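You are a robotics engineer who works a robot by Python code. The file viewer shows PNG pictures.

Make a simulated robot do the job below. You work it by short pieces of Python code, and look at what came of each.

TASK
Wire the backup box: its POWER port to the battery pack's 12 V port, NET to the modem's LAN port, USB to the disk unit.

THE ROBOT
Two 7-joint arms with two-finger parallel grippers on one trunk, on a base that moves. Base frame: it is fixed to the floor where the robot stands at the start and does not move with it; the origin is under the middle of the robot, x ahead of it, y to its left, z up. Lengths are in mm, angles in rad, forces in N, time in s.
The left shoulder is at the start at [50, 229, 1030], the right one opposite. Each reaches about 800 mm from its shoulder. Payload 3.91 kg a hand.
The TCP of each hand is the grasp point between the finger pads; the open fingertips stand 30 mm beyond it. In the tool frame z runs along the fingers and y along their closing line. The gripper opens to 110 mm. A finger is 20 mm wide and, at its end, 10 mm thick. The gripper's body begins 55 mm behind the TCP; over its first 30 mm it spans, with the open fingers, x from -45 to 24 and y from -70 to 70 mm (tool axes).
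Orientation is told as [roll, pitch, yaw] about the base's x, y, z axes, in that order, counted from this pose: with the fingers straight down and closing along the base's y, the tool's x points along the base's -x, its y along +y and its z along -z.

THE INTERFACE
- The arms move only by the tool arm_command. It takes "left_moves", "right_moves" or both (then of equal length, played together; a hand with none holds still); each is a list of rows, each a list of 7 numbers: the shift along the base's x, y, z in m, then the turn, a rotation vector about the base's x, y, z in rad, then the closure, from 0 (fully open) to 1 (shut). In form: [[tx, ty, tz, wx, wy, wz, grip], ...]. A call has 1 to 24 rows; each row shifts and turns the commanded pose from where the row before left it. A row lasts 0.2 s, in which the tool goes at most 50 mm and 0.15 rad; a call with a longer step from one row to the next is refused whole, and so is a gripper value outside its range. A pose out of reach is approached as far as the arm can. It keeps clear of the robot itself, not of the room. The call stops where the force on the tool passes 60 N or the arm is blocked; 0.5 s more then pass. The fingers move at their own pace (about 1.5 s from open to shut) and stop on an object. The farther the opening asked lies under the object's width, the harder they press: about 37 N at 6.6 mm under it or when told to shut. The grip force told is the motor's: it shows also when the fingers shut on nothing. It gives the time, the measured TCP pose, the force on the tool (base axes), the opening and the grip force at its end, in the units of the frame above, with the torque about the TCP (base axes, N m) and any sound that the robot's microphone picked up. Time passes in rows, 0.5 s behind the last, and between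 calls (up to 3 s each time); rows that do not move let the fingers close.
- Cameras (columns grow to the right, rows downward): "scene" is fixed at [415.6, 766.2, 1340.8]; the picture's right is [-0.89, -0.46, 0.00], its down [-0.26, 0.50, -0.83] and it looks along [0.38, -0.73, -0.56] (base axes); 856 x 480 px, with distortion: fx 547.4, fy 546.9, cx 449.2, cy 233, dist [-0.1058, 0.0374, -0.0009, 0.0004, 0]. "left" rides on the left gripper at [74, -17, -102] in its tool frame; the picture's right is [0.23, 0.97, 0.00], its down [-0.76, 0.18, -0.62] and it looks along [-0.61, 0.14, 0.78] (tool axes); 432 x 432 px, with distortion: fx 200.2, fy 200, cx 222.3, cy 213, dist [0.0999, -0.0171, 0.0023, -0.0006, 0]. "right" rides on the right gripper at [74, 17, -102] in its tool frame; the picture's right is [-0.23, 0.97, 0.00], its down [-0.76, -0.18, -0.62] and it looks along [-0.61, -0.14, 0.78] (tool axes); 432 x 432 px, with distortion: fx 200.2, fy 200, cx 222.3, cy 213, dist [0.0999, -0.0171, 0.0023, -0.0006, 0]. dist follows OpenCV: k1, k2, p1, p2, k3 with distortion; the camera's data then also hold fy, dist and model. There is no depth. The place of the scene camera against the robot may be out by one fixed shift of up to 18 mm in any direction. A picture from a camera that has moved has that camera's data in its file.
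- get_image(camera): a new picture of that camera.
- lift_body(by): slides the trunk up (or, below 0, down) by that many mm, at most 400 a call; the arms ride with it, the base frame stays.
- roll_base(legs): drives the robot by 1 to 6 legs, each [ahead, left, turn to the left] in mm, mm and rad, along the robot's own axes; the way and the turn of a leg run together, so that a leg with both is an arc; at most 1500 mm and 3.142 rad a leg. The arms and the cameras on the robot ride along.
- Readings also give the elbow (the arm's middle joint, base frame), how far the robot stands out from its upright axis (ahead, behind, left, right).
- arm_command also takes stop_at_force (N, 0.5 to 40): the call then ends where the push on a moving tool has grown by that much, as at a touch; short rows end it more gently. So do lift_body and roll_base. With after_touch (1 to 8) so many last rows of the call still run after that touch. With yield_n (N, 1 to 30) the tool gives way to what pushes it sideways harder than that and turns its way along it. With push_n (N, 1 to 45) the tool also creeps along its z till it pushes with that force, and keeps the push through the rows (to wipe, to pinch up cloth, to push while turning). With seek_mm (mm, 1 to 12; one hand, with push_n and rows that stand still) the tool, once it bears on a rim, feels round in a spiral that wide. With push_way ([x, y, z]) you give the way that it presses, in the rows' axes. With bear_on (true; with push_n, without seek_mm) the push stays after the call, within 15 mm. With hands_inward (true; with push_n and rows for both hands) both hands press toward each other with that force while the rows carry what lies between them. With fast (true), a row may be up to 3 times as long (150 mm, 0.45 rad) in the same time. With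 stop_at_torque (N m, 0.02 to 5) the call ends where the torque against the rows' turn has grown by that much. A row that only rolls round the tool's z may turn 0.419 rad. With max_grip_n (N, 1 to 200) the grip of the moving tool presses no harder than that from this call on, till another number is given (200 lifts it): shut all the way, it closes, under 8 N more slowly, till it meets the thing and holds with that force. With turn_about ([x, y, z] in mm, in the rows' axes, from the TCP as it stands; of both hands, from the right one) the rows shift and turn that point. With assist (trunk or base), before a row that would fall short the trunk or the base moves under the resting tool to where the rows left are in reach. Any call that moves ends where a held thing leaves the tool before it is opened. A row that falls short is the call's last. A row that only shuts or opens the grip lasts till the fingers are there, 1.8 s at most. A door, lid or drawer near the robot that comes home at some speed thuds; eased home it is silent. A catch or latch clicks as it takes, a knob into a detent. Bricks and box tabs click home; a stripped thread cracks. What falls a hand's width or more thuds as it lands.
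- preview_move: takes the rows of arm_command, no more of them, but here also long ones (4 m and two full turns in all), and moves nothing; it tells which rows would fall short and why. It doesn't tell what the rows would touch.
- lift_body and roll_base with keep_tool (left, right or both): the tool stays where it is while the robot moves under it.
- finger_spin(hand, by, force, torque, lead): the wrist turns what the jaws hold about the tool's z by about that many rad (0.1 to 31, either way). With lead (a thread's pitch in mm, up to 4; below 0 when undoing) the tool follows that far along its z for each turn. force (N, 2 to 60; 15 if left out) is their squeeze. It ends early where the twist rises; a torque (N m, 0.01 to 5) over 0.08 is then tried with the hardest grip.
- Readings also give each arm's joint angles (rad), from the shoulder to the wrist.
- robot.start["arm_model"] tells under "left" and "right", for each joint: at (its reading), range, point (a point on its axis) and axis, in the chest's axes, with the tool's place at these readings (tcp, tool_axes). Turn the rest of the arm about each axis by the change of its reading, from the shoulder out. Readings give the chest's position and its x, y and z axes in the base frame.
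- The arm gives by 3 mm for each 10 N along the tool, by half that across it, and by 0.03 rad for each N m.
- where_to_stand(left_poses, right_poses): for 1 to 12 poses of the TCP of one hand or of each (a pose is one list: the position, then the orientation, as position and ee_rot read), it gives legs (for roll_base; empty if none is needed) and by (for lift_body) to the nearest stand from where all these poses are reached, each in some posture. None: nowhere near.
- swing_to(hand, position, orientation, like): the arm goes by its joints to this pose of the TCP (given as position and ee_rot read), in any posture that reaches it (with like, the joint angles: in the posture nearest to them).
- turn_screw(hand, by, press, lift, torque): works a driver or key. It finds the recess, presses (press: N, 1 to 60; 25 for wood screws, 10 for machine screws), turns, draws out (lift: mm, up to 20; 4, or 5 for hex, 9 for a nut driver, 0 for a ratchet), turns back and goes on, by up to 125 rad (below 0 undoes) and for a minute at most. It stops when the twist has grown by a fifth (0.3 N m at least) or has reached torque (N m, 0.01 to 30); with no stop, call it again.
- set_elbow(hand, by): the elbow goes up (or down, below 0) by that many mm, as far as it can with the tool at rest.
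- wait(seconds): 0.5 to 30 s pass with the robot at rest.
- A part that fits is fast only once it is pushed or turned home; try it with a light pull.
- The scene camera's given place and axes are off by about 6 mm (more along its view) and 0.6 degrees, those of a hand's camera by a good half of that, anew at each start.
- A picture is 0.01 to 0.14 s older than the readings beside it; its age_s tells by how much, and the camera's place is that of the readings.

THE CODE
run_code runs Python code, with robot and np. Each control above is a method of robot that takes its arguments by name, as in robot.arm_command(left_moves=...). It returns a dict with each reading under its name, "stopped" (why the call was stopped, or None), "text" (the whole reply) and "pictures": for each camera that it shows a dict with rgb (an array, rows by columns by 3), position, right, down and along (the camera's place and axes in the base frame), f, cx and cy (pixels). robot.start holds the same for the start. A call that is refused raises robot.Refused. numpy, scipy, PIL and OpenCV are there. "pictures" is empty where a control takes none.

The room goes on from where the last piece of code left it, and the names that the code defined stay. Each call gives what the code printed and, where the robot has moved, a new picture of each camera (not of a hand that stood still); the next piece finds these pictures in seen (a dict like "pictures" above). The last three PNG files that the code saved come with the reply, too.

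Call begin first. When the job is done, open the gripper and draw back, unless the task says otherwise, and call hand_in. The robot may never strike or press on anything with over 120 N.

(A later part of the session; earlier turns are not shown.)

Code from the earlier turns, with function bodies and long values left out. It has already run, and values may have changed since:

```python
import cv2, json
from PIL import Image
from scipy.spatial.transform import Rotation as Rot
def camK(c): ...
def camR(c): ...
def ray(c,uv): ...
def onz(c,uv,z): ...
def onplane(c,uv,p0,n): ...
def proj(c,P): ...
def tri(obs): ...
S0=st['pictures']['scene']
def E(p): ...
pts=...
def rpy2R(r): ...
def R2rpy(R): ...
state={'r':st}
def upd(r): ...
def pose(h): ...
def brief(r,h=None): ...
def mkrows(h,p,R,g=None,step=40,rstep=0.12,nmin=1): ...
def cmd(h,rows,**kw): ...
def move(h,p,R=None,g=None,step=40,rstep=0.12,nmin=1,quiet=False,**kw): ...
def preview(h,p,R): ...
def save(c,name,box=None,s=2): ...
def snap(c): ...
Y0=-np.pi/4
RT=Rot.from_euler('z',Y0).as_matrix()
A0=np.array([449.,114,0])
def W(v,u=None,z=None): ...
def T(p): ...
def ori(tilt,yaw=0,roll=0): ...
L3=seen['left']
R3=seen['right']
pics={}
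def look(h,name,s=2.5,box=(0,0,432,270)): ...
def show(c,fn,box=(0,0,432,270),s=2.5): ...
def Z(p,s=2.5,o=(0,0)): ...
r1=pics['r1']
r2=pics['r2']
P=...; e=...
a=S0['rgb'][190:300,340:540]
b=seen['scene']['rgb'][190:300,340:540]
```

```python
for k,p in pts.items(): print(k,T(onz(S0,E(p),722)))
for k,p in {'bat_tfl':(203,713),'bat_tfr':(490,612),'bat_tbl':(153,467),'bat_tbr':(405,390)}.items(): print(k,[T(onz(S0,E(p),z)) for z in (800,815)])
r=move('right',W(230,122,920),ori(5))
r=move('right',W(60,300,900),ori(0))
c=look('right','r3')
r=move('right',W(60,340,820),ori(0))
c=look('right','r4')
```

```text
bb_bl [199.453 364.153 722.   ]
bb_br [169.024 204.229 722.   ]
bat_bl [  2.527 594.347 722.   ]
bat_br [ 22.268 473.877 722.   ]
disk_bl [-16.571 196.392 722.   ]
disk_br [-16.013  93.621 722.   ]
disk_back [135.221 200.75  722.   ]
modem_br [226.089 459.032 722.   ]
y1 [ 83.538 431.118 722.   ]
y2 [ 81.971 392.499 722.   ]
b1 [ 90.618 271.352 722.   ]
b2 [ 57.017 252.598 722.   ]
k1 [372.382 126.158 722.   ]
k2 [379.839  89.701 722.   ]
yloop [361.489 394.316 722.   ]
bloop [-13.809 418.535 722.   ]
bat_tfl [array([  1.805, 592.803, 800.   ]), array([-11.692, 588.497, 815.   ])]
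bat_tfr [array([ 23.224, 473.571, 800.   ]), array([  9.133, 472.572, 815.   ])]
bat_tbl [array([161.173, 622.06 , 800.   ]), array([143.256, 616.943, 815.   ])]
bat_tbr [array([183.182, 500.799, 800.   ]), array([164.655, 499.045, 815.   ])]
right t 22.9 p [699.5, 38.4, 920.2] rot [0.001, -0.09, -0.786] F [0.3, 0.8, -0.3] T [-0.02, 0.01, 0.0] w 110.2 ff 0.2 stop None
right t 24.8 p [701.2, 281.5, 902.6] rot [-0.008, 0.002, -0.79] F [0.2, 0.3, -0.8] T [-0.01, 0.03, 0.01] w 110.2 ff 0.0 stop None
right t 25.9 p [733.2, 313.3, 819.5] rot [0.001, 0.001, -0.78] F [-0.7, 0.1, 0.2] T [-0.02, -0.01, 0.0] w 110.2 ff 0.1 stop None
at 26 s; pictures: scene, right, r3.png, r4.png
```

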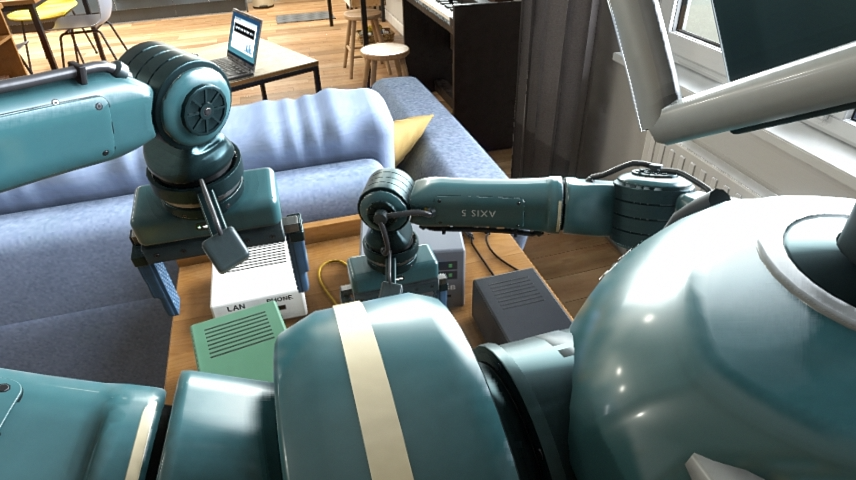

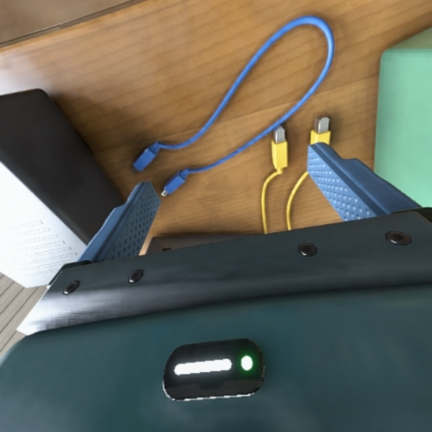

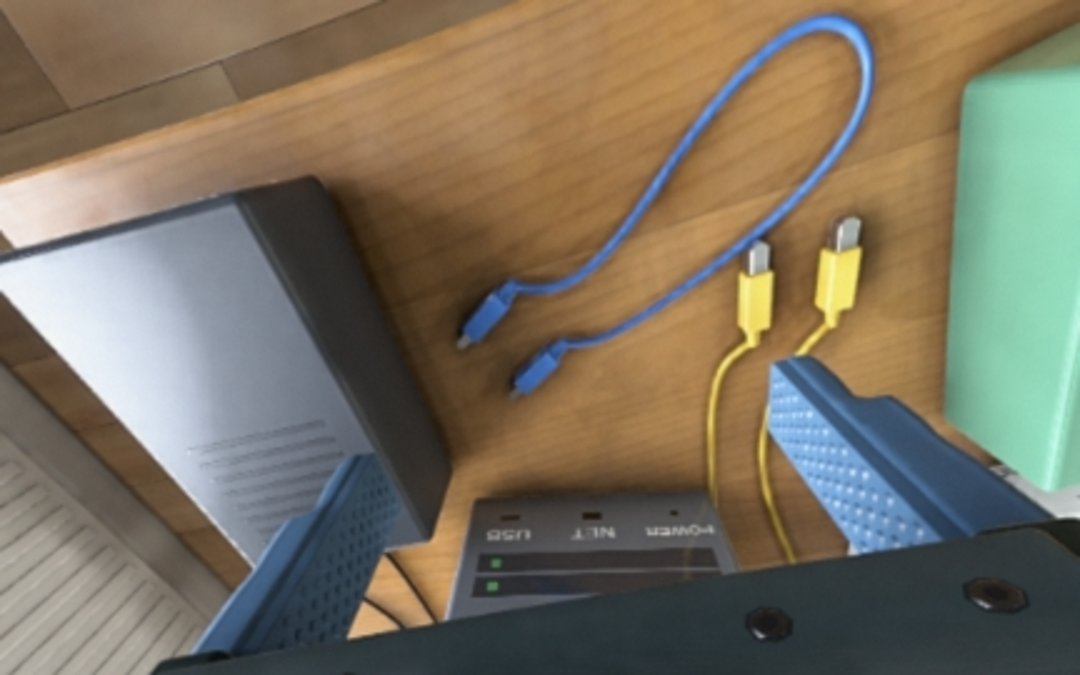

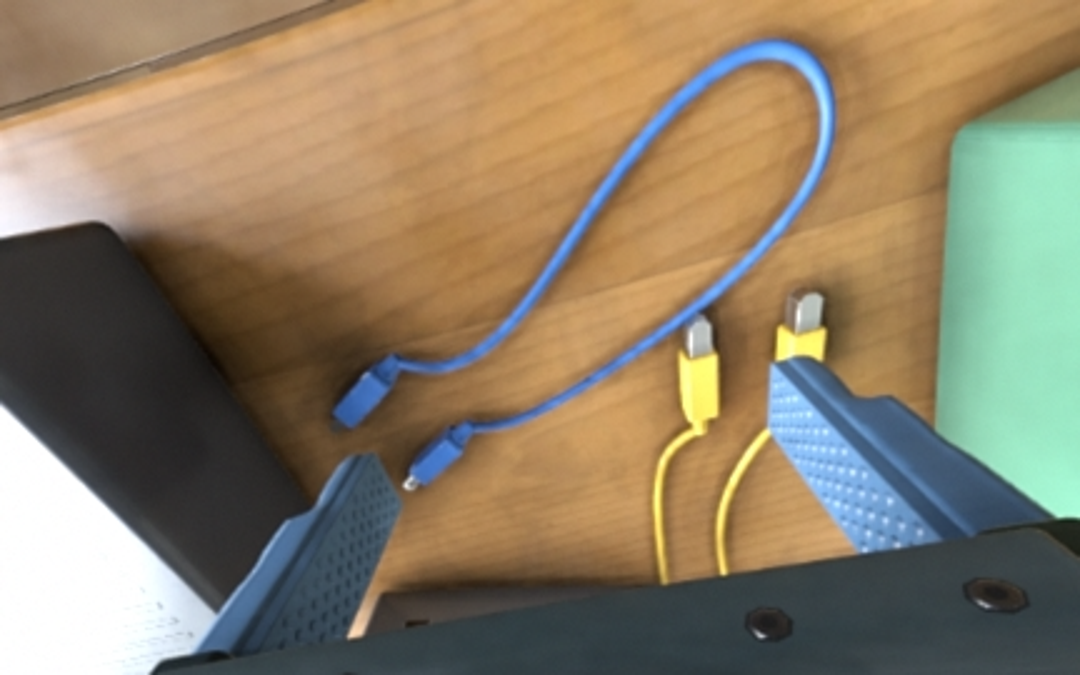

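```python
def crop(c,P,half=35,s=8):
    uv=proj(c,P)[0]; x0=int(round(uv[0]))-half;y0=int(round(uv[1]))-half
    im=Image.fromarray(c['rgb']).crop((x0,y0,x0+2*half,y0+2*half)).resize((2*half*s,2*half*s),Image.BICUBIC)
    return im,(x0,y0)
def montage(items,fn,half=35,s=7,cols=3):
    n=len(items); rows=(n+cols-1)//cols; w=2*half*s
    M=Image.new('RGB',(w*min(cols,n),w*rows)); offs=[]
    for i,(c,P) in enumerate(items):
        im,o=crop(c,P,half,s); M.paste(im,((i%cols)*w,(i//cols)*w)); offs.append(o)
    M.save(fn); 
    def back(p):
        i=int(p[0]//w)+cols*int(p[1]//w); return items[i][0],(offs[i][0]+(p[0]%w+.5)/s-.5,offs[i][1]+(p[1]%w+.5)/s-.5)
    return back
r=move('right',W(90,310,785),ori(0))
c=look('right','r5')
r=move('right',W(50,330,790),ori(25))
c=look('right','r6')
r=move('right',W(70,370,785),ori(25))
c=look('right','r7')
bk=montage([(pics[k],P) for P in (W(75,262,728),W(82,410,728)) for k in ('r5','r6','r7')],'a.png')
```

```text
right t 26.7 p [730.8, 268.7, 785.2] rot [0.002, 0.002, -0.789] F [0.1, 0.9, -1.2] T [-0.01, -0.02, 0.04] w 110.2 ff 0.0 stop None
right t 28.1 p [717.6, 312.7, 790.7] rot [0.0, -0.444, -0.788] F [0.0, 1.0, -0.9] T [-0.02, -0.02, 0.0] w 110.2 ff 0.1 stop None
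right t 28.9 p [760.2, 324.0, 783.8] rot [0.0, -0.431, -0.781] F [0.3, 0.4, 0.0] T [0.0, 0.01, 0.03] w 110.2 ff 0.1 stop None
at 29 s; pictures: scene, right, r6.png, r7.png, a.png
```

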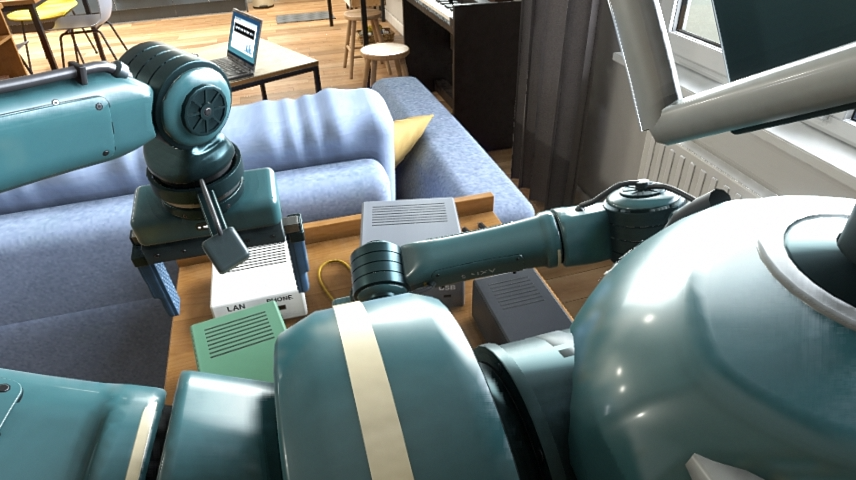

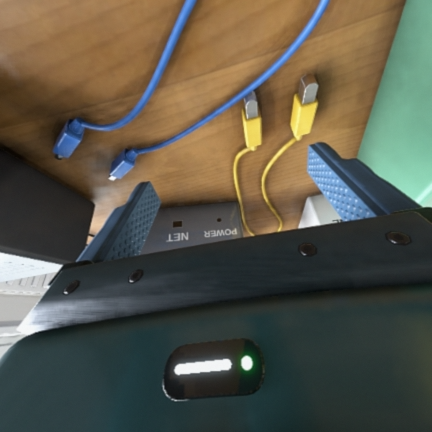

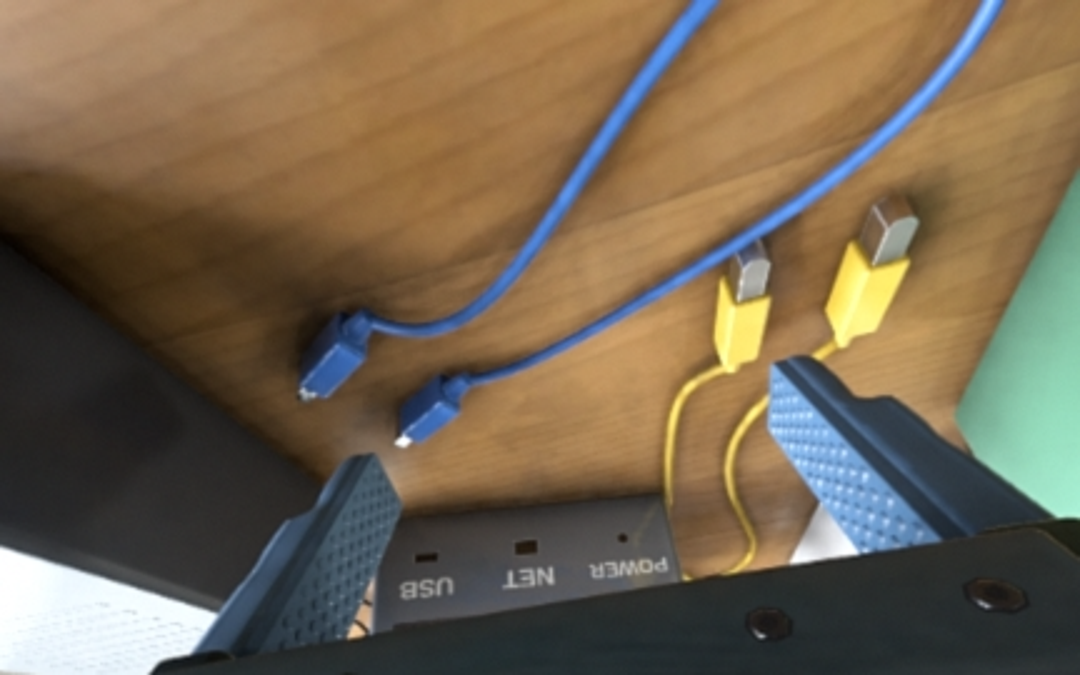

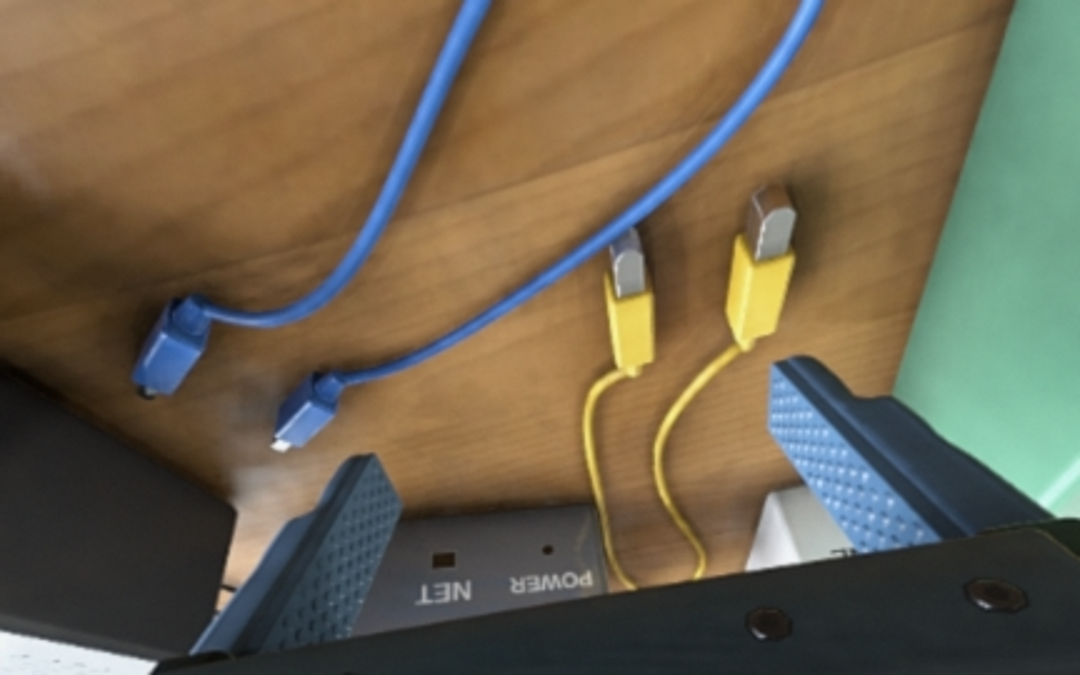

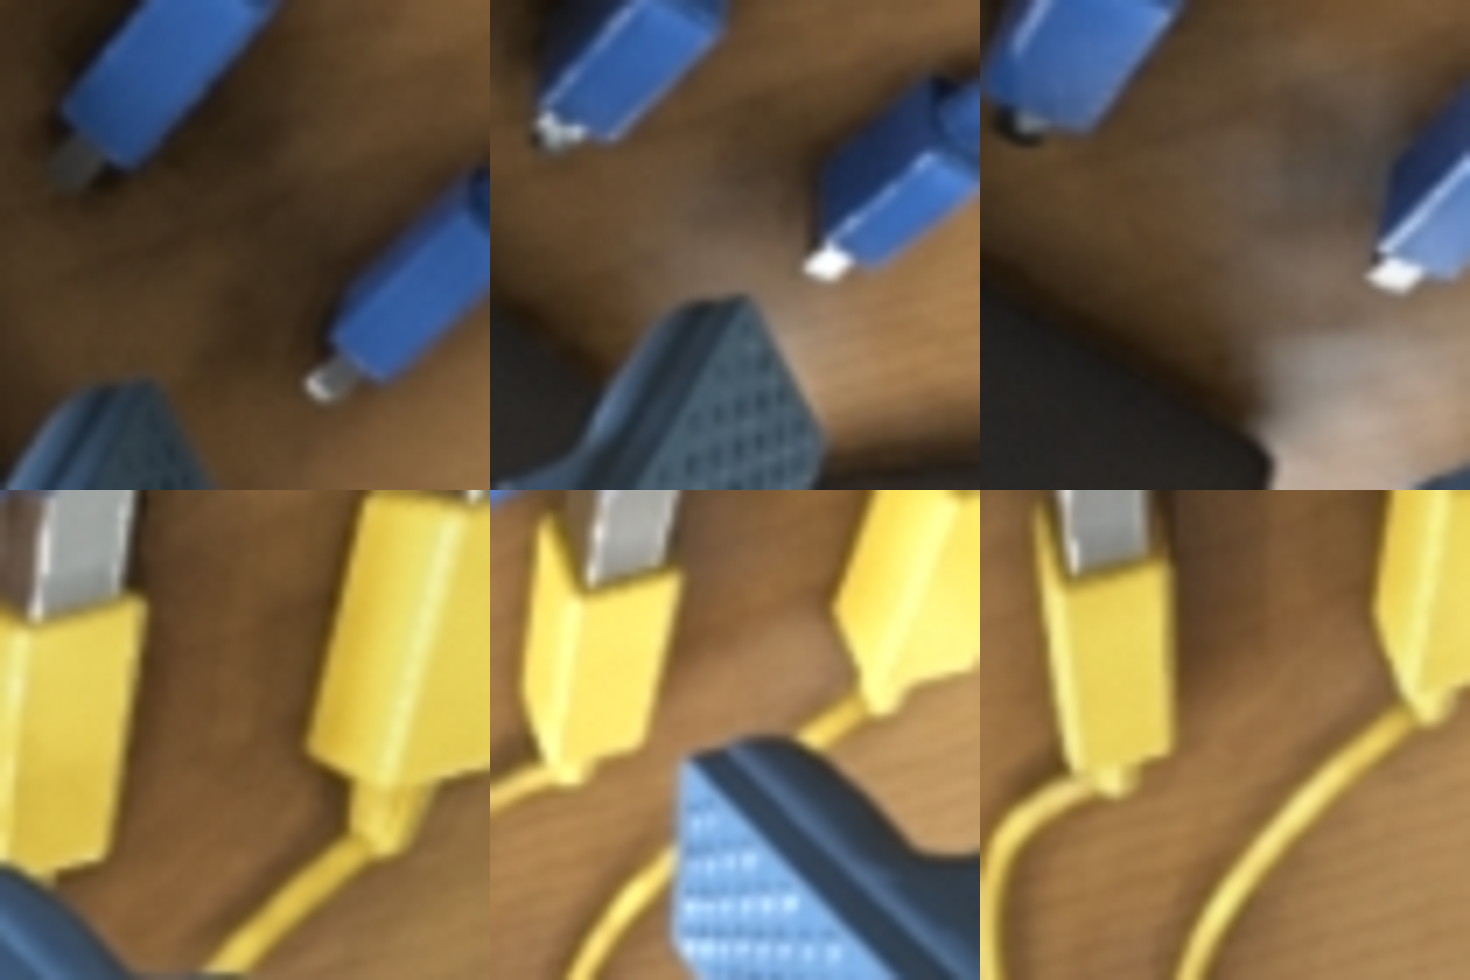

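```python
r=move('right',W(110,300,790),ori(25,-10)); c=look('right','r8')
r=move('right',W(110,320,790),ori(40,-10)); c=look('right','r9')
r=move('right',W(90,330,810),ori(20,-40)); c=look('right','r10')
r=move('right',W(90,330,810),ori(20,20)); c=look('right','r11')
print(r['right_elbow'],r['right_joint angles'])
```

```text
right t 29.7 p [740.2, 251.0, 790.3] rot [0.003, -0.44, -0.958] F [-0.7, 0.1, 0.4] T [0.01, 0.01, 0.01] w 110.2 ff 0.0 stop None
right t 30.7 p [751.6, 262.5, 789.8] rot [0.001, -0.7, -0.963] F [0.2, 0.3, 0.2] T [0.01, -0.02, 0.02] w 110.2 ff 0.1 stop None
right t 32.4 p [747.6, 282.3, 809.8] rot [-0.008, -0.344, -1.482] F [0.5, 0.1, -0.6] T [-0.03, -0.03, -0.02] w 110.2 ff 0.0 stop None
right t 34.7 p [744.9, 283.8, 810.1] rot [0.007, -0.353, -0.442] F [0.3, 0.7, 0.2] T [0.01, 0.02, -0.02] w 110.2 ff 0.0 stop None
[418.7, 175.6, 1019.3] [1.285, -0.063, -1.585, 1.232, -2.14, 1.283, -2.117]
at 35 s; pictures: scene, right, r9.png, r10.png, r11.png
```

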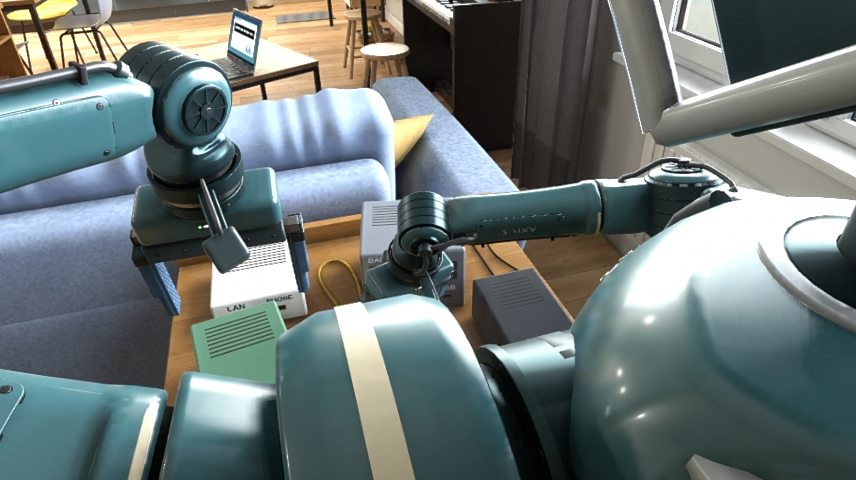

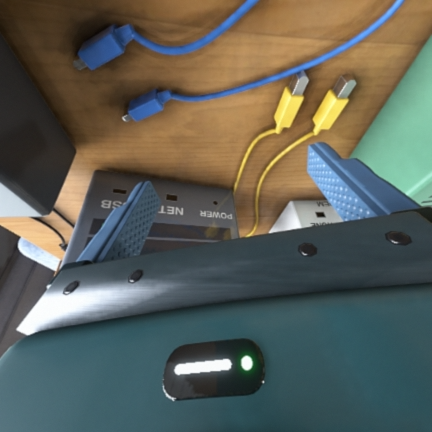

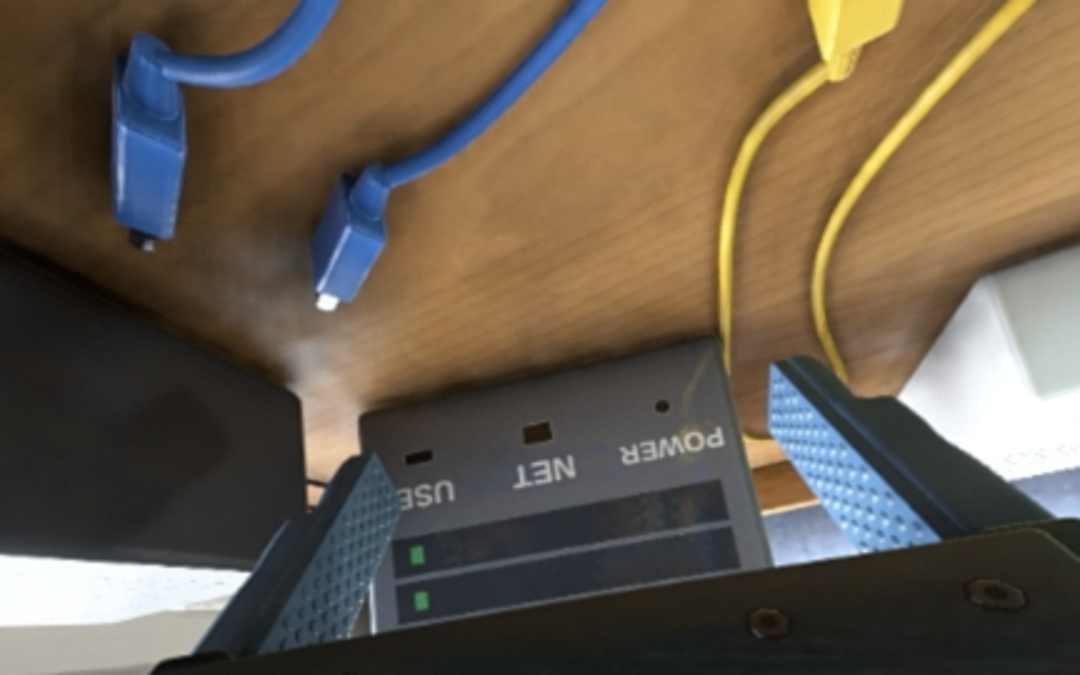

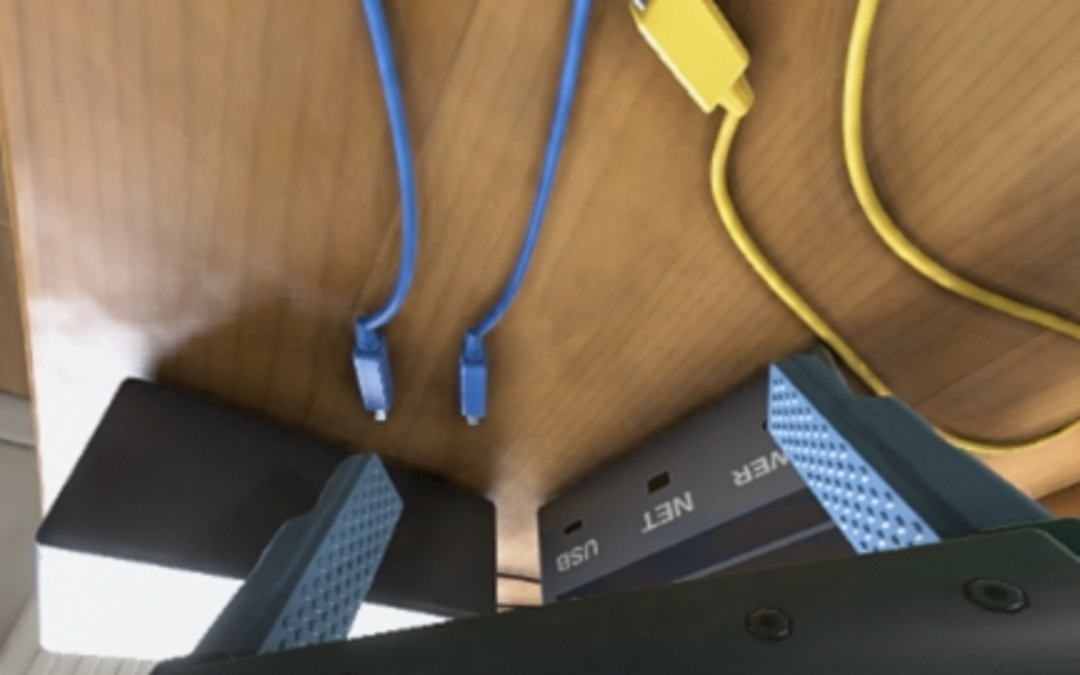

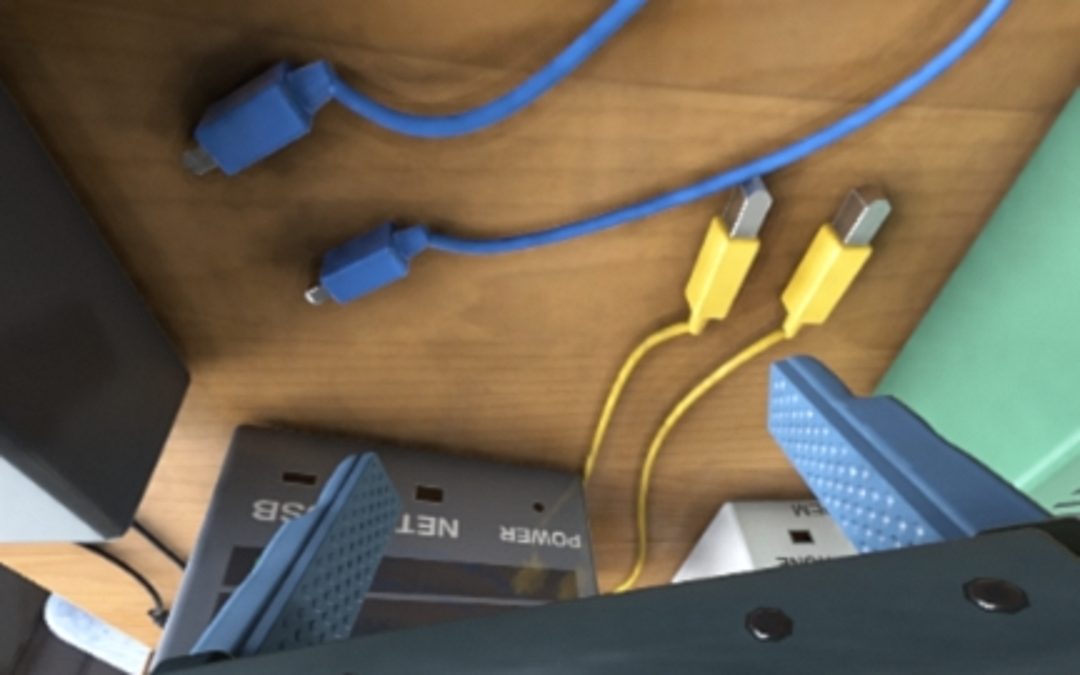

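```python
from scipy.optimize import least_squares
from scipy.sparse import lil_matrix
def handmask(h):
    m=np.full((432,432),255,np.uint8)
    if h=='right': poly=[(0,345),(15,325),(55,265),(75,255),(110,205),(135,176),(155,176),(166,200),(145,250),(330,218),(303,175),(303,140),(330,138),(345,153),(362,153),(410,195),(432,203),(432,432),(0,432)]
    else: poly=[(0,225),(30,203),(50,200),(95,160),(110,158),(125,143),(147,143),(147,180),(115,220),(300,250),(280,200),(290,180),(308,180),(335,212),(368,260),(415,320),(432,335),(432,432),(0,432)]
    cv2.fillPoly(m,[np.array(poly)],0); return cv2.erode(m,np.ones((5,5),np.uint8))
sift=cv2.SIFT_create(contrastThreshold=0.008,edgeThreshold=8)
def feats(c):
    if 'kp' not in c:
        g=cv2.cvtColor(c['rgb'],cv2.COLOR_RGB2GRAY); g=cv2.resize(g,None,fx=2,fy=2,interpolation=cv2.INTER_CUBIC)
        m=cv2.resize(handmask(c['hand']),None,fx=2,fy=2,interpolation=cv2.INTER_NEAREST)
        kp,de=sift.detectAndCompute(g,m); c['kp']=np.array([[(k.pt[0]+.5)/2-.5-0.125,(k.pt[1]+.5)/2-.5-0.125] for k in kp]); c['de']=de; c['ks']=np.array([k.size/2 for k in kp])
    return c['kp'],c['de']
def matches(a,b):
    ka,da=feats(a);kb,db=feats(b); out=[]
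    for m,n in cv2.BFMatcher().knnMatch(da,db,k=2):
        if m.distance<0.8*n.distance and a['ks'][m.queryIdx]<10:
            P,e=tri([(a,ka[m.queryIdx]),(b,kb[m.trainIdx])])
            if np.abs(e).max()<3 and 690<P[2]<870: out.append((m.queryIdx,m.trainIdx,P,np.abs(e).max()))
    return out
names=['r%d'%i for i in range(1,12)]
for i,a in enumerate(names):
    print(a,len(feats(pics[a])[0]),[len(matches(pics[a],pics[b])) for b in names[i+1:]])
for k in names:
    c=pics[k];p,R=c['tcp']; print(k,R.T@(c['position']-p), (R.T@camR(c))[:,2],c['age_s'])
```

```text
r1 1734 [0, 76, 36, 61, 27, 27, 34, 21, 18, 45]
r2 1463 [1, 0, 0, 0, 0, 0, 0, 0, 4]
r3 1567 [135, 63, 40, 25, 19, 18, 18, 51]
r4 1280 [67, 52, 44, 28, 13, 9, 24]
r5 809 [32, 37, 27, 14, 22, 16]
r6 1149 [88, 68, 60, 31, 60]
r7 872 [46, 52, 45, 62]
r8 898 [121, 40, 36]
r9 977 [61, 48]
r10 964 [19]
r11 1065 []
r1 [  74.239   16.635 -100.235] [-0.606 -0.142  0.783] 0.099
r2 [  73.243   16.295 -102.148] [-0.608 -0.141  0.781] 0.085
r3 [ 74.101  16.4   -99.586] [-0.609 -0.141  0.781] 0.117
r4 [  74.332   15.987 -100.01 ] [-0.606 -0.141  0.783] 0.114
r5 [ 72.667  16.767 -99.522] [-0.608 -0.14   0.781] 0.111
r6 [  73.568   17.888 -100.108] [-0.605 -0.141  0.783] 0.107
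r7 [  75.135   18.589 -101.8  ] [-0.607 -0.139  0.783] 0.104
r8 [  74.85    17.276 -100.508] [-0.607 -0.14   0.783] 0.102
r9 [ 74.349  17.481 -99.999] [-0.607 -0.141  0.782] 0.115
r10 [  74.345   16.881 -100.809] [-0.606 -0.14   0.783] 0.093
r11 [  74.032   17.674 -100.262] [-0.605 -0.141  0.783] 0.086
at 35 s; pictures: none, as the robot has not moved
```

```python
def build_tracks(names):
    par={}
    def find(x):
        while par.setdefault(x,x)!=x: x=par[x]
        return x
    for i,a in enumerate(names):
        for b in names[i+1:]:
            for ia,ib,P,e in matches(pics[a],pics[b]):
                ka=(a,tuple(np.round(pics[a]['kp'][ia],2)));kb=(b,tuple(np.round(pics[b]['kp'][ib],2)))
                par[find(ka)]=find(kb)
    tr={}
    for x in list(par): tr.setdefault(find(x),[]).append(x)
    return [t for t in tr.values() if len(t)>=3 and len(set(a for a,_ in t))==len(t)]
def corr(c,m,d=np.zeros(6)):
    R=camR(c); x=m+d
    R2=R@Rot.from_rotvec(x[3:]).as_matrix()
    o=dict(c); o['position']=np.array(c['position'])+R@x[:3]; o['right'],o['down'],o['along']=R2.T; return o
def projfast(c,R,pos,P):
    Q=(P-pos)@R; x=Q[:,0]/Q[:,2];y=Q[:,1]/Q[:,2]; k1,k2,p1,p2,k3=c['dist']; r2=x*x+y*y; f=1+k1*r2+k2*r2*r2
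    return np.c_[c['f']*(x*f+2*p1*x*y+p2*(r2+2*x*x))+c['cx'], c['fy']*(y*f+p1*(r2+2*y*y)+2*p2*x*y)+c['cy']]
def BA(names,tracks,sp=0.5,sr=0.0015):
    P0=np.array([tri([(pics[a],uv) for a,uv in t])[0] for t in tracks])
    ob=[(names.index(a),j,uv) for j,t in enumerate(tracks) for a,uv in t]
    ci=np.array([o[0] for o in ob]);pi=np.array([o[1] for o in ob]);UV=np.array([o[2] for o in ob])
    nC=len(names); hi=[0 if pics[a]['hand']=='right' else 1 for a in names]
    sm=np.array([3,3,3,.006,.006,.006]); sd=np.array([sp]*3+[sr]*3)
    Rs=[camR(pics[a]) for a in names]
    def res(x):
        m=x[:12].reshape(2,6)*sm; d=x[12:12+6*nC].reshape(nC,6)*sd; P=x[12+6*nC:].reshape(-1,3)
        out=np.zeros((len(ob),2))
        for i,a in enumerate(names):
            c=pics[a]; e=m[hi[i]]+d[i]; s=ci==i
            out[s]=projfast(c,Rs[i]@Rot.from_rotvec(e[3:]).as_matrix(),c['position']+Rs[i]@e[:3],P[pi[s]])-UV[s]
        return np.r_[out.ravel()/0.4,x[:12+6*nC]]
    x=np.r_[np.zeros(12+6*nC),P0.ravel()]
    n=len(x); w=np.ones(2*len(ob)+12+6*nC)
    for it in range(15):
        r=res(x); e=np.linalg.norm(r[:2*len(ob)].reshape(-1,2),axis=1); w[:2*len(ob)]=np.repeat(1/np.sqrt(1+(e/(3 if it<3 else 1.5))**2),2)
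        J=np.zeros((len(r),n))
        for k in range(12+6*nC):
            x2=x.copy();x2[k]+=1e-3;J[:,k]=(res(x2)-r)/1e-3
        for k in range(3):
            x2=x.copy();x2[12+6*nC+k::3]+=1e-3;dr=(res(x2)-r)/1e-3
            J[np.arange(2*len(ob)),12+6*nC+3*np.repeat(pi,2)+k]=dr[:2*len(ob)]
        Jw=J*w[:,None];H=Jw.T@Jw+1e-6*np.eye(n); x-=np.linalg.solve(H,Jw.T@(r*w))
    r=res(x); e=np.linalg.norm(r[:2*len(ob)].reshape(-1,2),axis=1)*0.4
    C=np.linalg.inv(H)
    print('median px',np.median(e),'n',len(tracks),len(ob)); m=x[:12].reshape(2,6)*sm
    print('mount',m[:,:3],np.degrees(m[:,3:]),'sd',(np.sqrt(np.diag(C)[:12]).reshape(2,6)*sm*[1,1,1,57,57,57]))
    d=x[12:12+6*nC].reshape(nC,6)*sd
    return m,{a:d[i] for i,a in enumerate(names)},x[12+6*nC:].reshape(-1,3)
names=['r1']+['r%d'%i for i in range(3,12)]
tracks=build_tracks(names)
m,dd,PP=BA(names,tracks)
for a in names: print(a,dd[a][:3],np.degrees(dd[a][3:]))
print(np.histogram(PP[:,2],bins=np.arange(712,742,1.)))
```

```text
median px 0.23108980388527725 n 240 962
mount [[-4.401  2.931  3.756]
 [ 0.     0.     0.   ]] [[-0.126  0.178  0.313]
 [ 0.     0.     0.   ]] sd [[0.766 0.867 0.795 0.138 0.125 0.134]
 [3.    3.    3.    0.342 0.342 0.342]]
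r1 [-0.048  0.057  0.005] [ 0.031 -0.044  0.012]
r3 [0.492 0.19  0.022] [-0.018  0.026  0.004]
r4 [0.739 0.523 0.159] [-0.053  0.055 -0.011]
r5 [ 0.252 -0.293 -0.665] [-0.004  0.036  0.027]
r6 [-0.239 -0.201 -0.313] [-0.05  -0.031  0.039]
r7 [-0.566 -0.61   0.608] [-0.002 -0.024 -0.033]
r8 [-0.276  0.049  0.825] [0.012 0.004 0.013]
r9 [-0.255  0.444  0.047] [ 0.132  0.022 -0.016]
r10 [-0.438 -0.258 -0.208] [ 0.014 -0.066  0.005]
r11 [ 0.217  0.182 -0.377] [-0.07   0.032 -0.019]
(array([5, 2, 3, 1, 1, 0, 0, 0, 0, 1, 0, 0, 1, 0, 0, 0, 0, 3, 3, 0, 0, 1, 0, 0, 0, 0, 0, 0, 0]), array([712., 713., 714., 715., 716., 717., 718., 719., 720., 721., 722., 723., 724., 725., 726., 727., 728., 729., 730., 731., 732., 733., 734.,
       735., 736., 737., 738., 739., 740., 741.]))
at 35 s; pictures: none, as the robot has not moved
```

```python
print(np.histogram(PP[:,2],bins=np.arange(698,720,1.)))
MT={'right':m[0],'left':m[1]}
def cc(k): return corr(pics[k],MT[pics[k]['hand']],dd.get(k,np.zeros(6)))
def blob(c,uv,rad=7,dark=True,thr=0.5):
    g=c['rgb'].astype(float).mean(2); x,y=int(round(uv[0])),int(round(uv[1]))
    s=4; pa=cv2.resize(g[y-rad:y+rad+1,x-rad:x+rad+1],None,fx=s,fy=s,interpolation=cv2.INTER_CUBIC)
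    bg=np.median(np.r_[pa[0],pa[-1],pa[:,0],pa[:,-1]]); d=(bg-pa) if dark else pa-bg
    n0=pa.shape[0]//2; cen=d[n0-10:n0+10,n0-10:n0+10]; pk=cen.max(); iy,ix=np.unravel_index(cen.argmax(),cen.shape)
    n,lab=cv2.connectedComponents((d>thr*pk).astype(np.uint8)); mk=lab==lab[n0-10+iy,n0-10+ix]
    yy,xx=np.nonzero(mk); return (x-rad+(xx.mean()+.5)/s-.5,y-rad+(yy.mean()+.5)/s-.5)
ports={}
def measure(name,P,views,rad=8,thr=0.4):
    for it in range(2):
        obs=[(cc(k),blob(pics[k],proj(cc(k),P)[0],rad,thr=thr)) for k in views]; P,e=tri(obs)
    print(name,T(P),np.array(e).tolist()); ports[name]=P; return P
P=tri([(cc('r9'),Z((538,433))),(cc('r11'),Z((429,494))),(cc('r3'),Z((592,515)))])[0]; measure('NET',P,['r1','r3','r6','r7','r8','r9','r10','r11'])
P=tri([(cc('r9'),Z((419,457))),(cc('r11'),Z((298,478))),(cc('r3'),Z((510,517)))])[0]; measure('USB',P,['r1','r3','r6','r9','r10','r11'])
P=tri([(cc('r9'),Z((662,406))),(cc('r11'),Z((539,507))),(cc('r3'),Z((674,512)))])[0]; measure('POWER',P,['r3','r6','r7','r8','r9','r11'],5)
d=T(ports['POWER'])-T(ports['USB']); print(np.degrees(np.arctan2(-d[0],d[1])),np.linalg.norm(d))
```

```text
(array([37, 11,  5,  4,  3,  3,  6,  1,  6,  5,  5,  3,  7,  5,  5,  2,  3,  1,  1,  0,  0]), array([698., 699., 700., 701., 702., 703., 704., 705., 706., 707., 708., 709., 710., 711., 712., 713., 714., 715., 716., 717., 718., 719.]))
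NET [192.401 284.689 729.804] [[0.1, 0.0], [-0.0, 0.0], [-0.2, 0.1], [0.0, -0.0], [0.0, -0.0], [-0.0, -0.2], [-0.0, 0.0], [0.1, 0.0]]
USB [181.312 230.603 729.93 ] [[0.2, -0.0], [-0.0, 0.2], [-0.0, -0.1], [-0.2, -0.1], [-0.1, 0.0], [0.0, 0.0]]
POWER [202.832 338.75  729.95 ] [[0.0, 0.1], [-0.0, -0.0], [-0.1, 0.1], [-0.1, -0.1], [0.0, 0.0], [0.1, -0.1]]
-11.253825540216983 110.2668802242882
at 35 s; pictures: none, as the robot has not moved
```

```python
print(np.histogram(PP[:,2],bins=np.arange(692,704,1.)))
Pb1=onz(cc('r5'),(168,185),707);print(T(Pb1))
Pb2=onz(cc('r11'),Z((260,120)),710);Pb1=onz(cc('r11'),Z((365,265)),710)
Py2=onz(cc('r11'),Z((728,260)),712);Py1=onz(cc('r11'),Z((835,270)),712)
print(T(Pb1),T(Pb2),T(Py1),T(Py2))
bk1=montage([(cc(k),Pb2) for k in ('r1','r3','r5','r9','r8','r11')],'a.png',half=45,s=6)
bk2=montage([(cc(k),Py2) for k in ('r1','r3','r5','r6','r7','r11')],'b.png',half=45,s=6)
```

```text
(array([ 0,  1,  4,  8, 11, 41, 37, 11,  5,  4,  3]), array([692., 693., 694., 695., 696., 697., 698., 699., 700., 701., 702., 703.]))
[109.958 244.711 707.   ]
[ 93.92  272.344 710.   ] [ 59.178 254.246 710.   ] [ 82.946 434.084 712.   ] [ 81.365 393.632 712.   ]
at 35 s; pictures: a.png, b.png
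```

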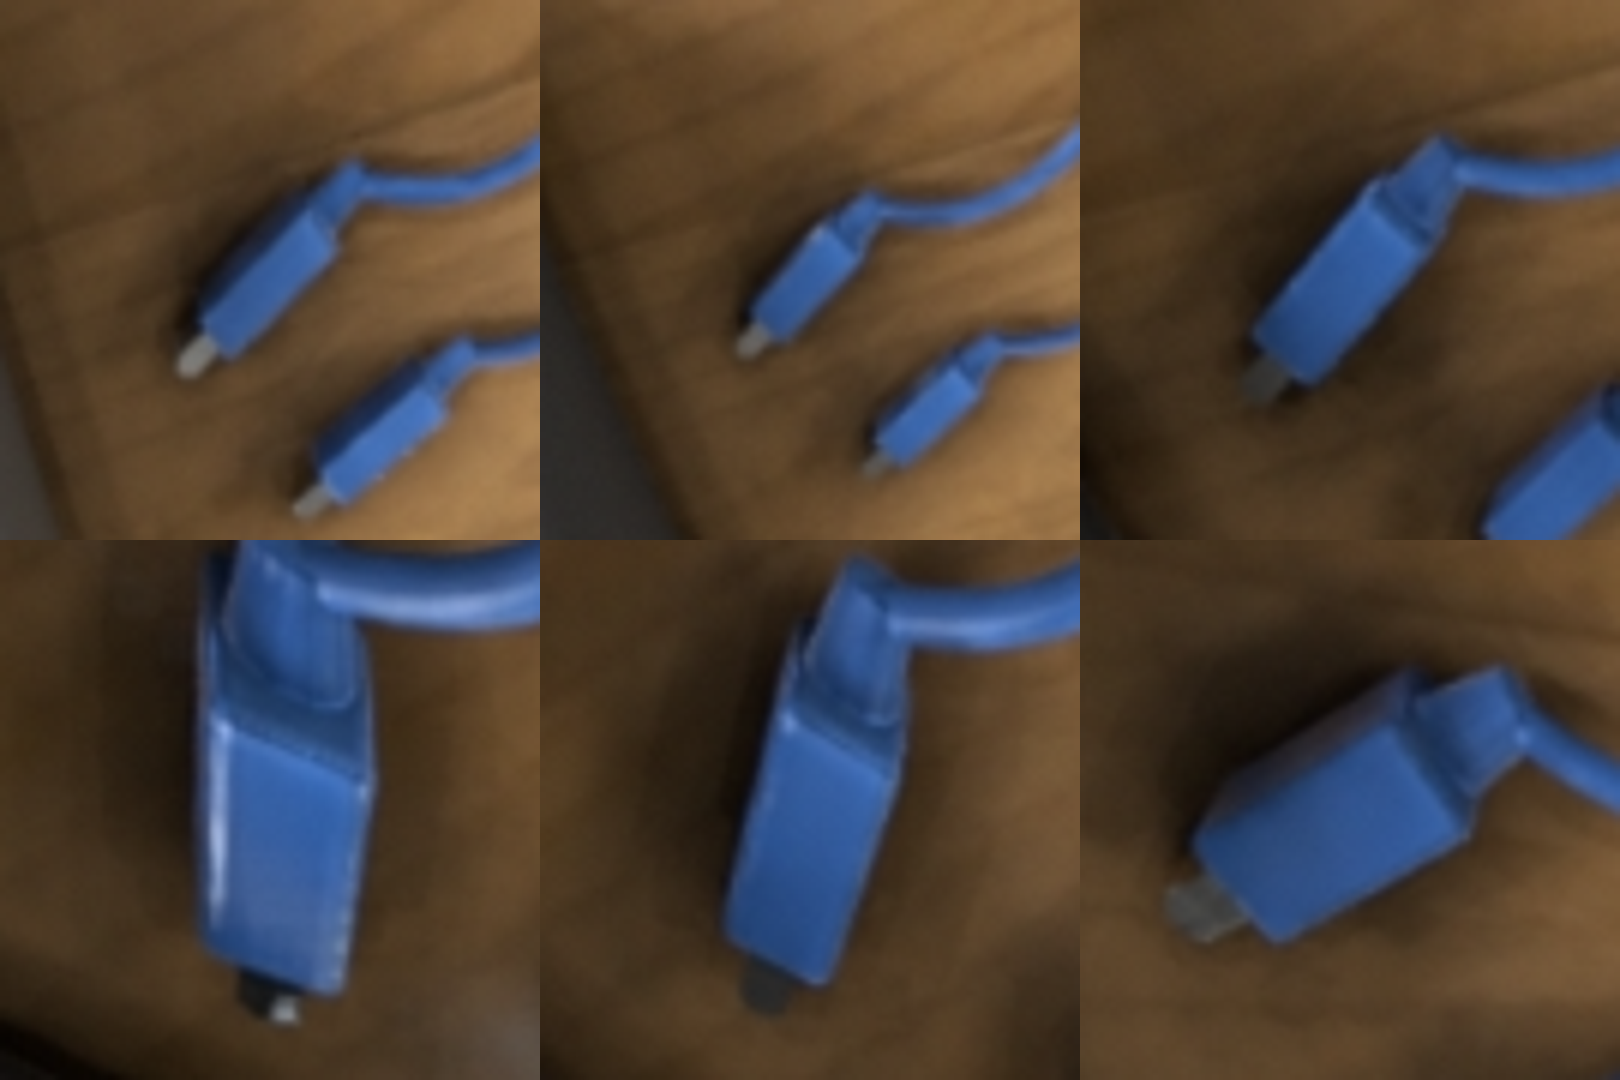

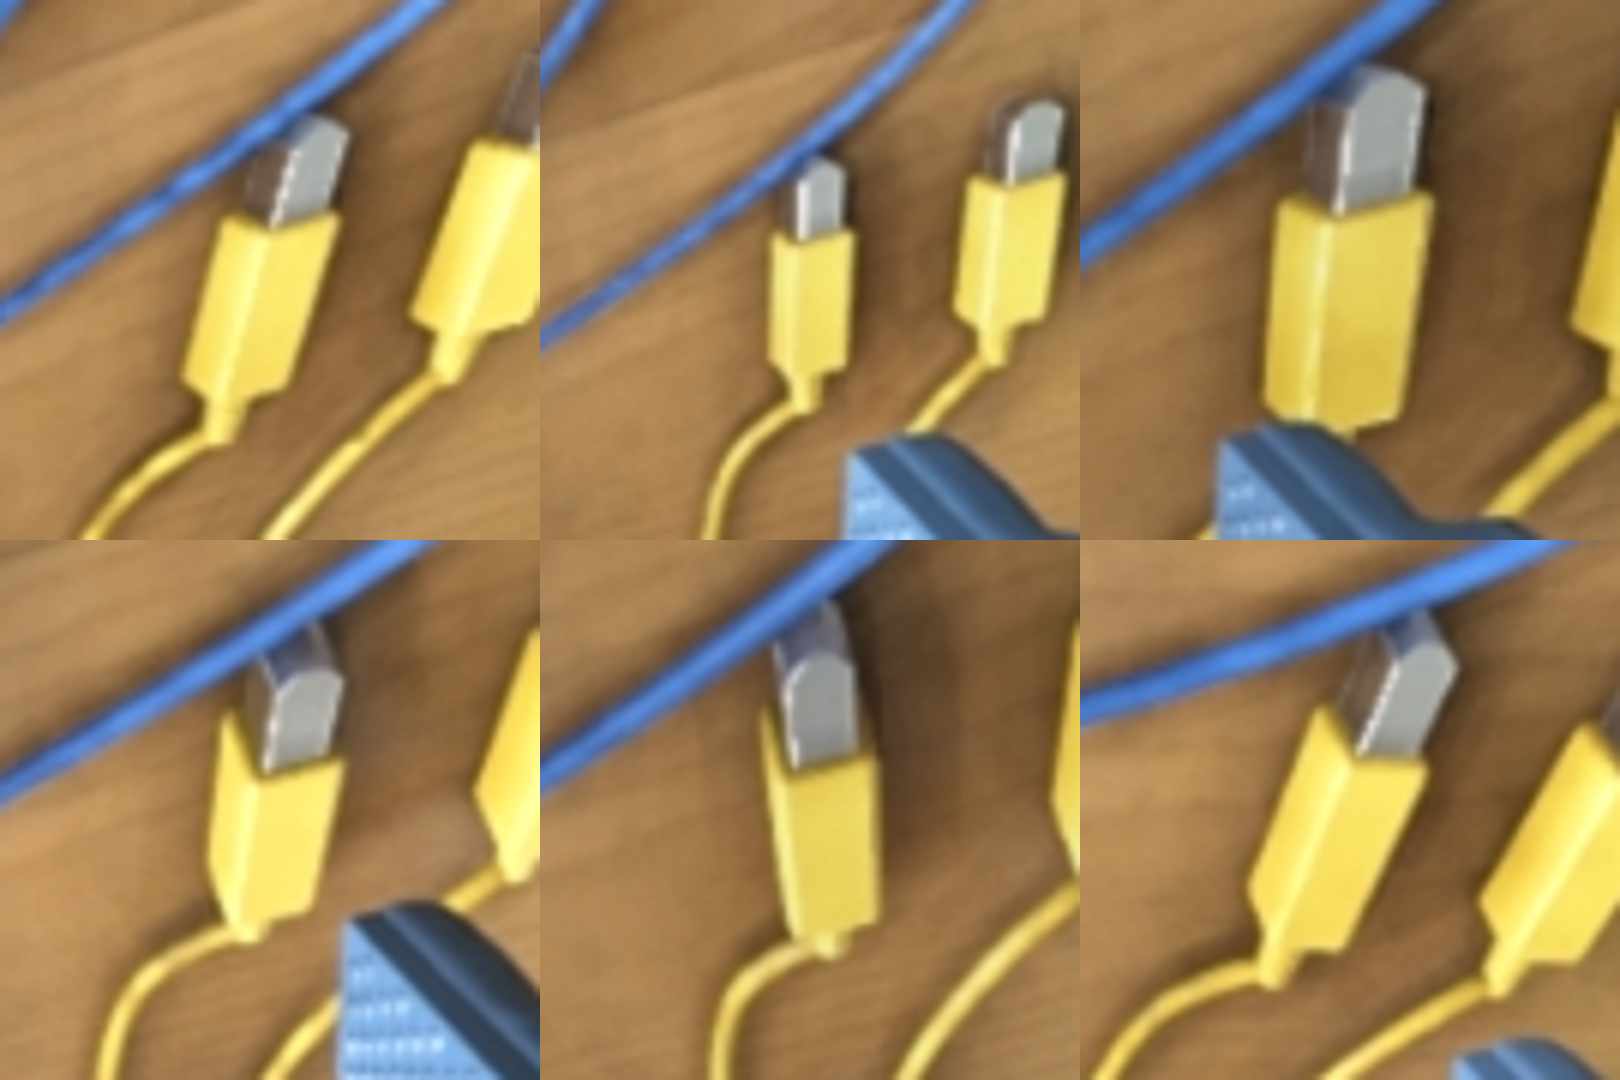

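```python
ZT=698.
def tb(bk,ps,name=''):
    P,e=tri([bk(p) for p in ps]); print(name,T(P),np.abs(e).max()); return P
B=[tb(bk1,[(1372,187),(222,722),(790,722),(1392,725)],'RL'),tb(bk1,[(1425,243),(368,780),(893,775),(1468,832)],'RR'),tb(bk1,[(1253,335),(210,950),(727,935),(1197,850)],'FL'),tb(bk1,[(1310,385),(340,995),(825,985),(1275,942)],'FR')]
print('w',np.linalg.norm(B[0]-B[1]),np.linalg.norm(B[2]-B[3]),'len',np.linalg.norm(B[0]-B[2]))
tb(bk1,[(187,372),(745,352),(1258,400),(1180,925)],'tip')
Yc=[tb(bk2,[(1328,222),(262,785),(785,780),(1348,762),(268,238)],'FL'),tb(bk2,[(1432,197),(345,762),(877,757),(1428,768),(340,213)],'FR'),tb(bk2,[(1400,417),(312,910),(878,918),(1342,950),(287,387)],'RR')]
print('w',np.linalg.norm(Yc[0]-Yc[1]),'len',np.linalg.norm(Yc[1]-Yc[2]))
tb(bk2,[(1280,205),(225,712),(763,708),(1320,708),(227,218)],'FL bottom')
tb(bk2,[(1388,70),(312,668),(820,655),(1432,645),(328,120)],'tip top')
```

```text
RL [ 49.616 263.064 715.959] 2.5
RR [ 57.298 267.017 714.852] 0.9
FL [ 63.27  238.91  713.452] 0.6
FR [ 71.508 242.768 712.763] 0.5
w 8.710178170736237 9.12342084769854 len 27.859490064023365
tip [ 71.964 233.45  711.198] 0.9
FL [ 74.693 390.069 713.07 ] 0.9
FR [ 74.776 401.501 713.025] 0.3
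RR [102.184 401.396 712.997] 0.4
w 11.432572434512712 len 27.407849034383716
FL bottom [ 74.999 389.351 698.455] 0.4
tip top [ 60.525 395.434 711.414] 0.8
at 35 s; pictures: none, as the robot has not moved
```

```python
obj=[ports['POWER'],ports['NET'],ports['USB']]; img=[E((726,391)),E((824,384)),E((921,378))]
for a,obs in [((614*3-420+1,378*3-510+1),None)]: pass
def add(P,p): obj.append(P); img.append(p)
add((B[2]+B[3])/2,E((970,540))); add((Yc[0]+Yc[1])/2,E((671,598)))
r3c=cc('r3'); r2c=cc('r2'); R3['hand']='right'; R3c=corr(R3,MT['right'])
add(onz(R3c,(196,138),ZT),(614,378)); add(onz(r2c,Z((518,580)),ZT),E((1060,125)))
add(onz(cc('r4'),Z((780,52)),ZT+2),E((650,762)))
def res(x): return np.r_[((proj(corr(S0,x*[6,6,10,.01,.01,.01]),obj)-np.array(img))/1.0).ravel(),x]
s=least_squares(res,np.zeros(6)); ms=s.x*[6,6,10,.01,.01,.01]; print(ms,s.fun)
Sc=corr(S0,ms)
for k,p in pts.items(): print(k,T(onz(Sc,E(p),ZT)))
for p in [(614,378),(493,211),(179,267),(156,478)]: print('table',T(onz(Sc,p,ZT)))
def vert(pb,pt):
    b=onz(Sc,E(pb),ZT); o,d=ray(Sc,E(pt)); t=np.dot((b-o)[:2],d[:2])/np.dot(d[:2],d[:2]); return (o+t*d)[2]
zb=vert((517,728),(490,612)); zd=vert((1112,650),(1115,545)); zm=vert((503,433),(492,360)); zk=vert((971,407),(975,240)); print(zb,zd,zm,zk)
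box={}
box['bat']=[T(onz(Sc,E(p),zb)) for p in [(203,713),(490,612),(405,390),(153,467)]]
box['disk']=[T(onz(Sc,E(p),zd)) for p in [(1115,545),(1323,490),(1180,293),(1000,330)]]
box['modem']=[T(onz(Sc,E(p),zm)) for p in [(212,408),(492,360),(462,196),(220,235)]]
box['bb']=[T(onz(Sc,E(p),zk)) for p in [(660,257),(975,240),(940,83),(668,95)]]
for k in box: print(k,np.round(box[k]).tolist())
```

```text
[  0.471   3.69  -11.268  -0.004  -0.002   0.001] [ 0.411  0.102  0.251  0.021  0.27  -0.304 -0.365  0.769  0.264  0.755  0.514  0.317 -0.881 -0.655 -0.568 -0.971  0.078  0.615 -1.127 -0.365 -0.159
  0.132]
bb_bl [214.293 366.545 698.   ]
bb_br [182.301 200.292 698.   ]
bat_bl [ 10.297 606.257 698.   ]
bat_br [ 30.594 480.649 698.   ]
disk_bl [-10.268 191.827 698.   ]
disk_br [ -9.868  85.062 698.   ]
disk_back [147.246 196.621 698.   ]
modem_br [242.196 465.282 698.   ]
y1 [ 94.162 436.141 698.   ]
y2 [ 92.448 395.935 698.   ]
b1 [101.148 269.919 698.   ]
b2 [ 66.235 250.373 698.   ]
k1 [392.618 119.664 698.   ]
k2 [400.194  81.888 698.   ]
yloop [382.328 398.051 698.   ]
bloop [ -7.007 422.973 698.   ]
table [-45.782  35.459 698.   ]
table [456.971  36.878 698.   ]
table [453.325 697.172 698.   ]
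table [-18.065 690.514 698.   ]
780.5221889691401 772.765547217867 752.586191754202 819.0682488303538
bat [[9.0, 604.0, 781.0], [31.0, 480.0, 781.0], [196.0, 508.0, 781.0], [174.0, 634.0, 781.0]]
disk [[-9.0, 195.0, 773.0], [-7.0, 84.0, 773.0], [158.0, 85.0, 773.0], [158.0, 193.0, 773.0]]
modem [[247.0, 615.0, 753.0], [242.0, 463.0, 753.0], [413.0, 466.0, 753.0], [416.0, 617.0, 753.0]]
bb [[219.0, 366.0, 819.0], [182.0, 200.0, 819.0], [346.0, 166.0, 819.0], [385.0, 331.0, 819.0]]
at 35 s; pictures: none, as the robot has not moved
```

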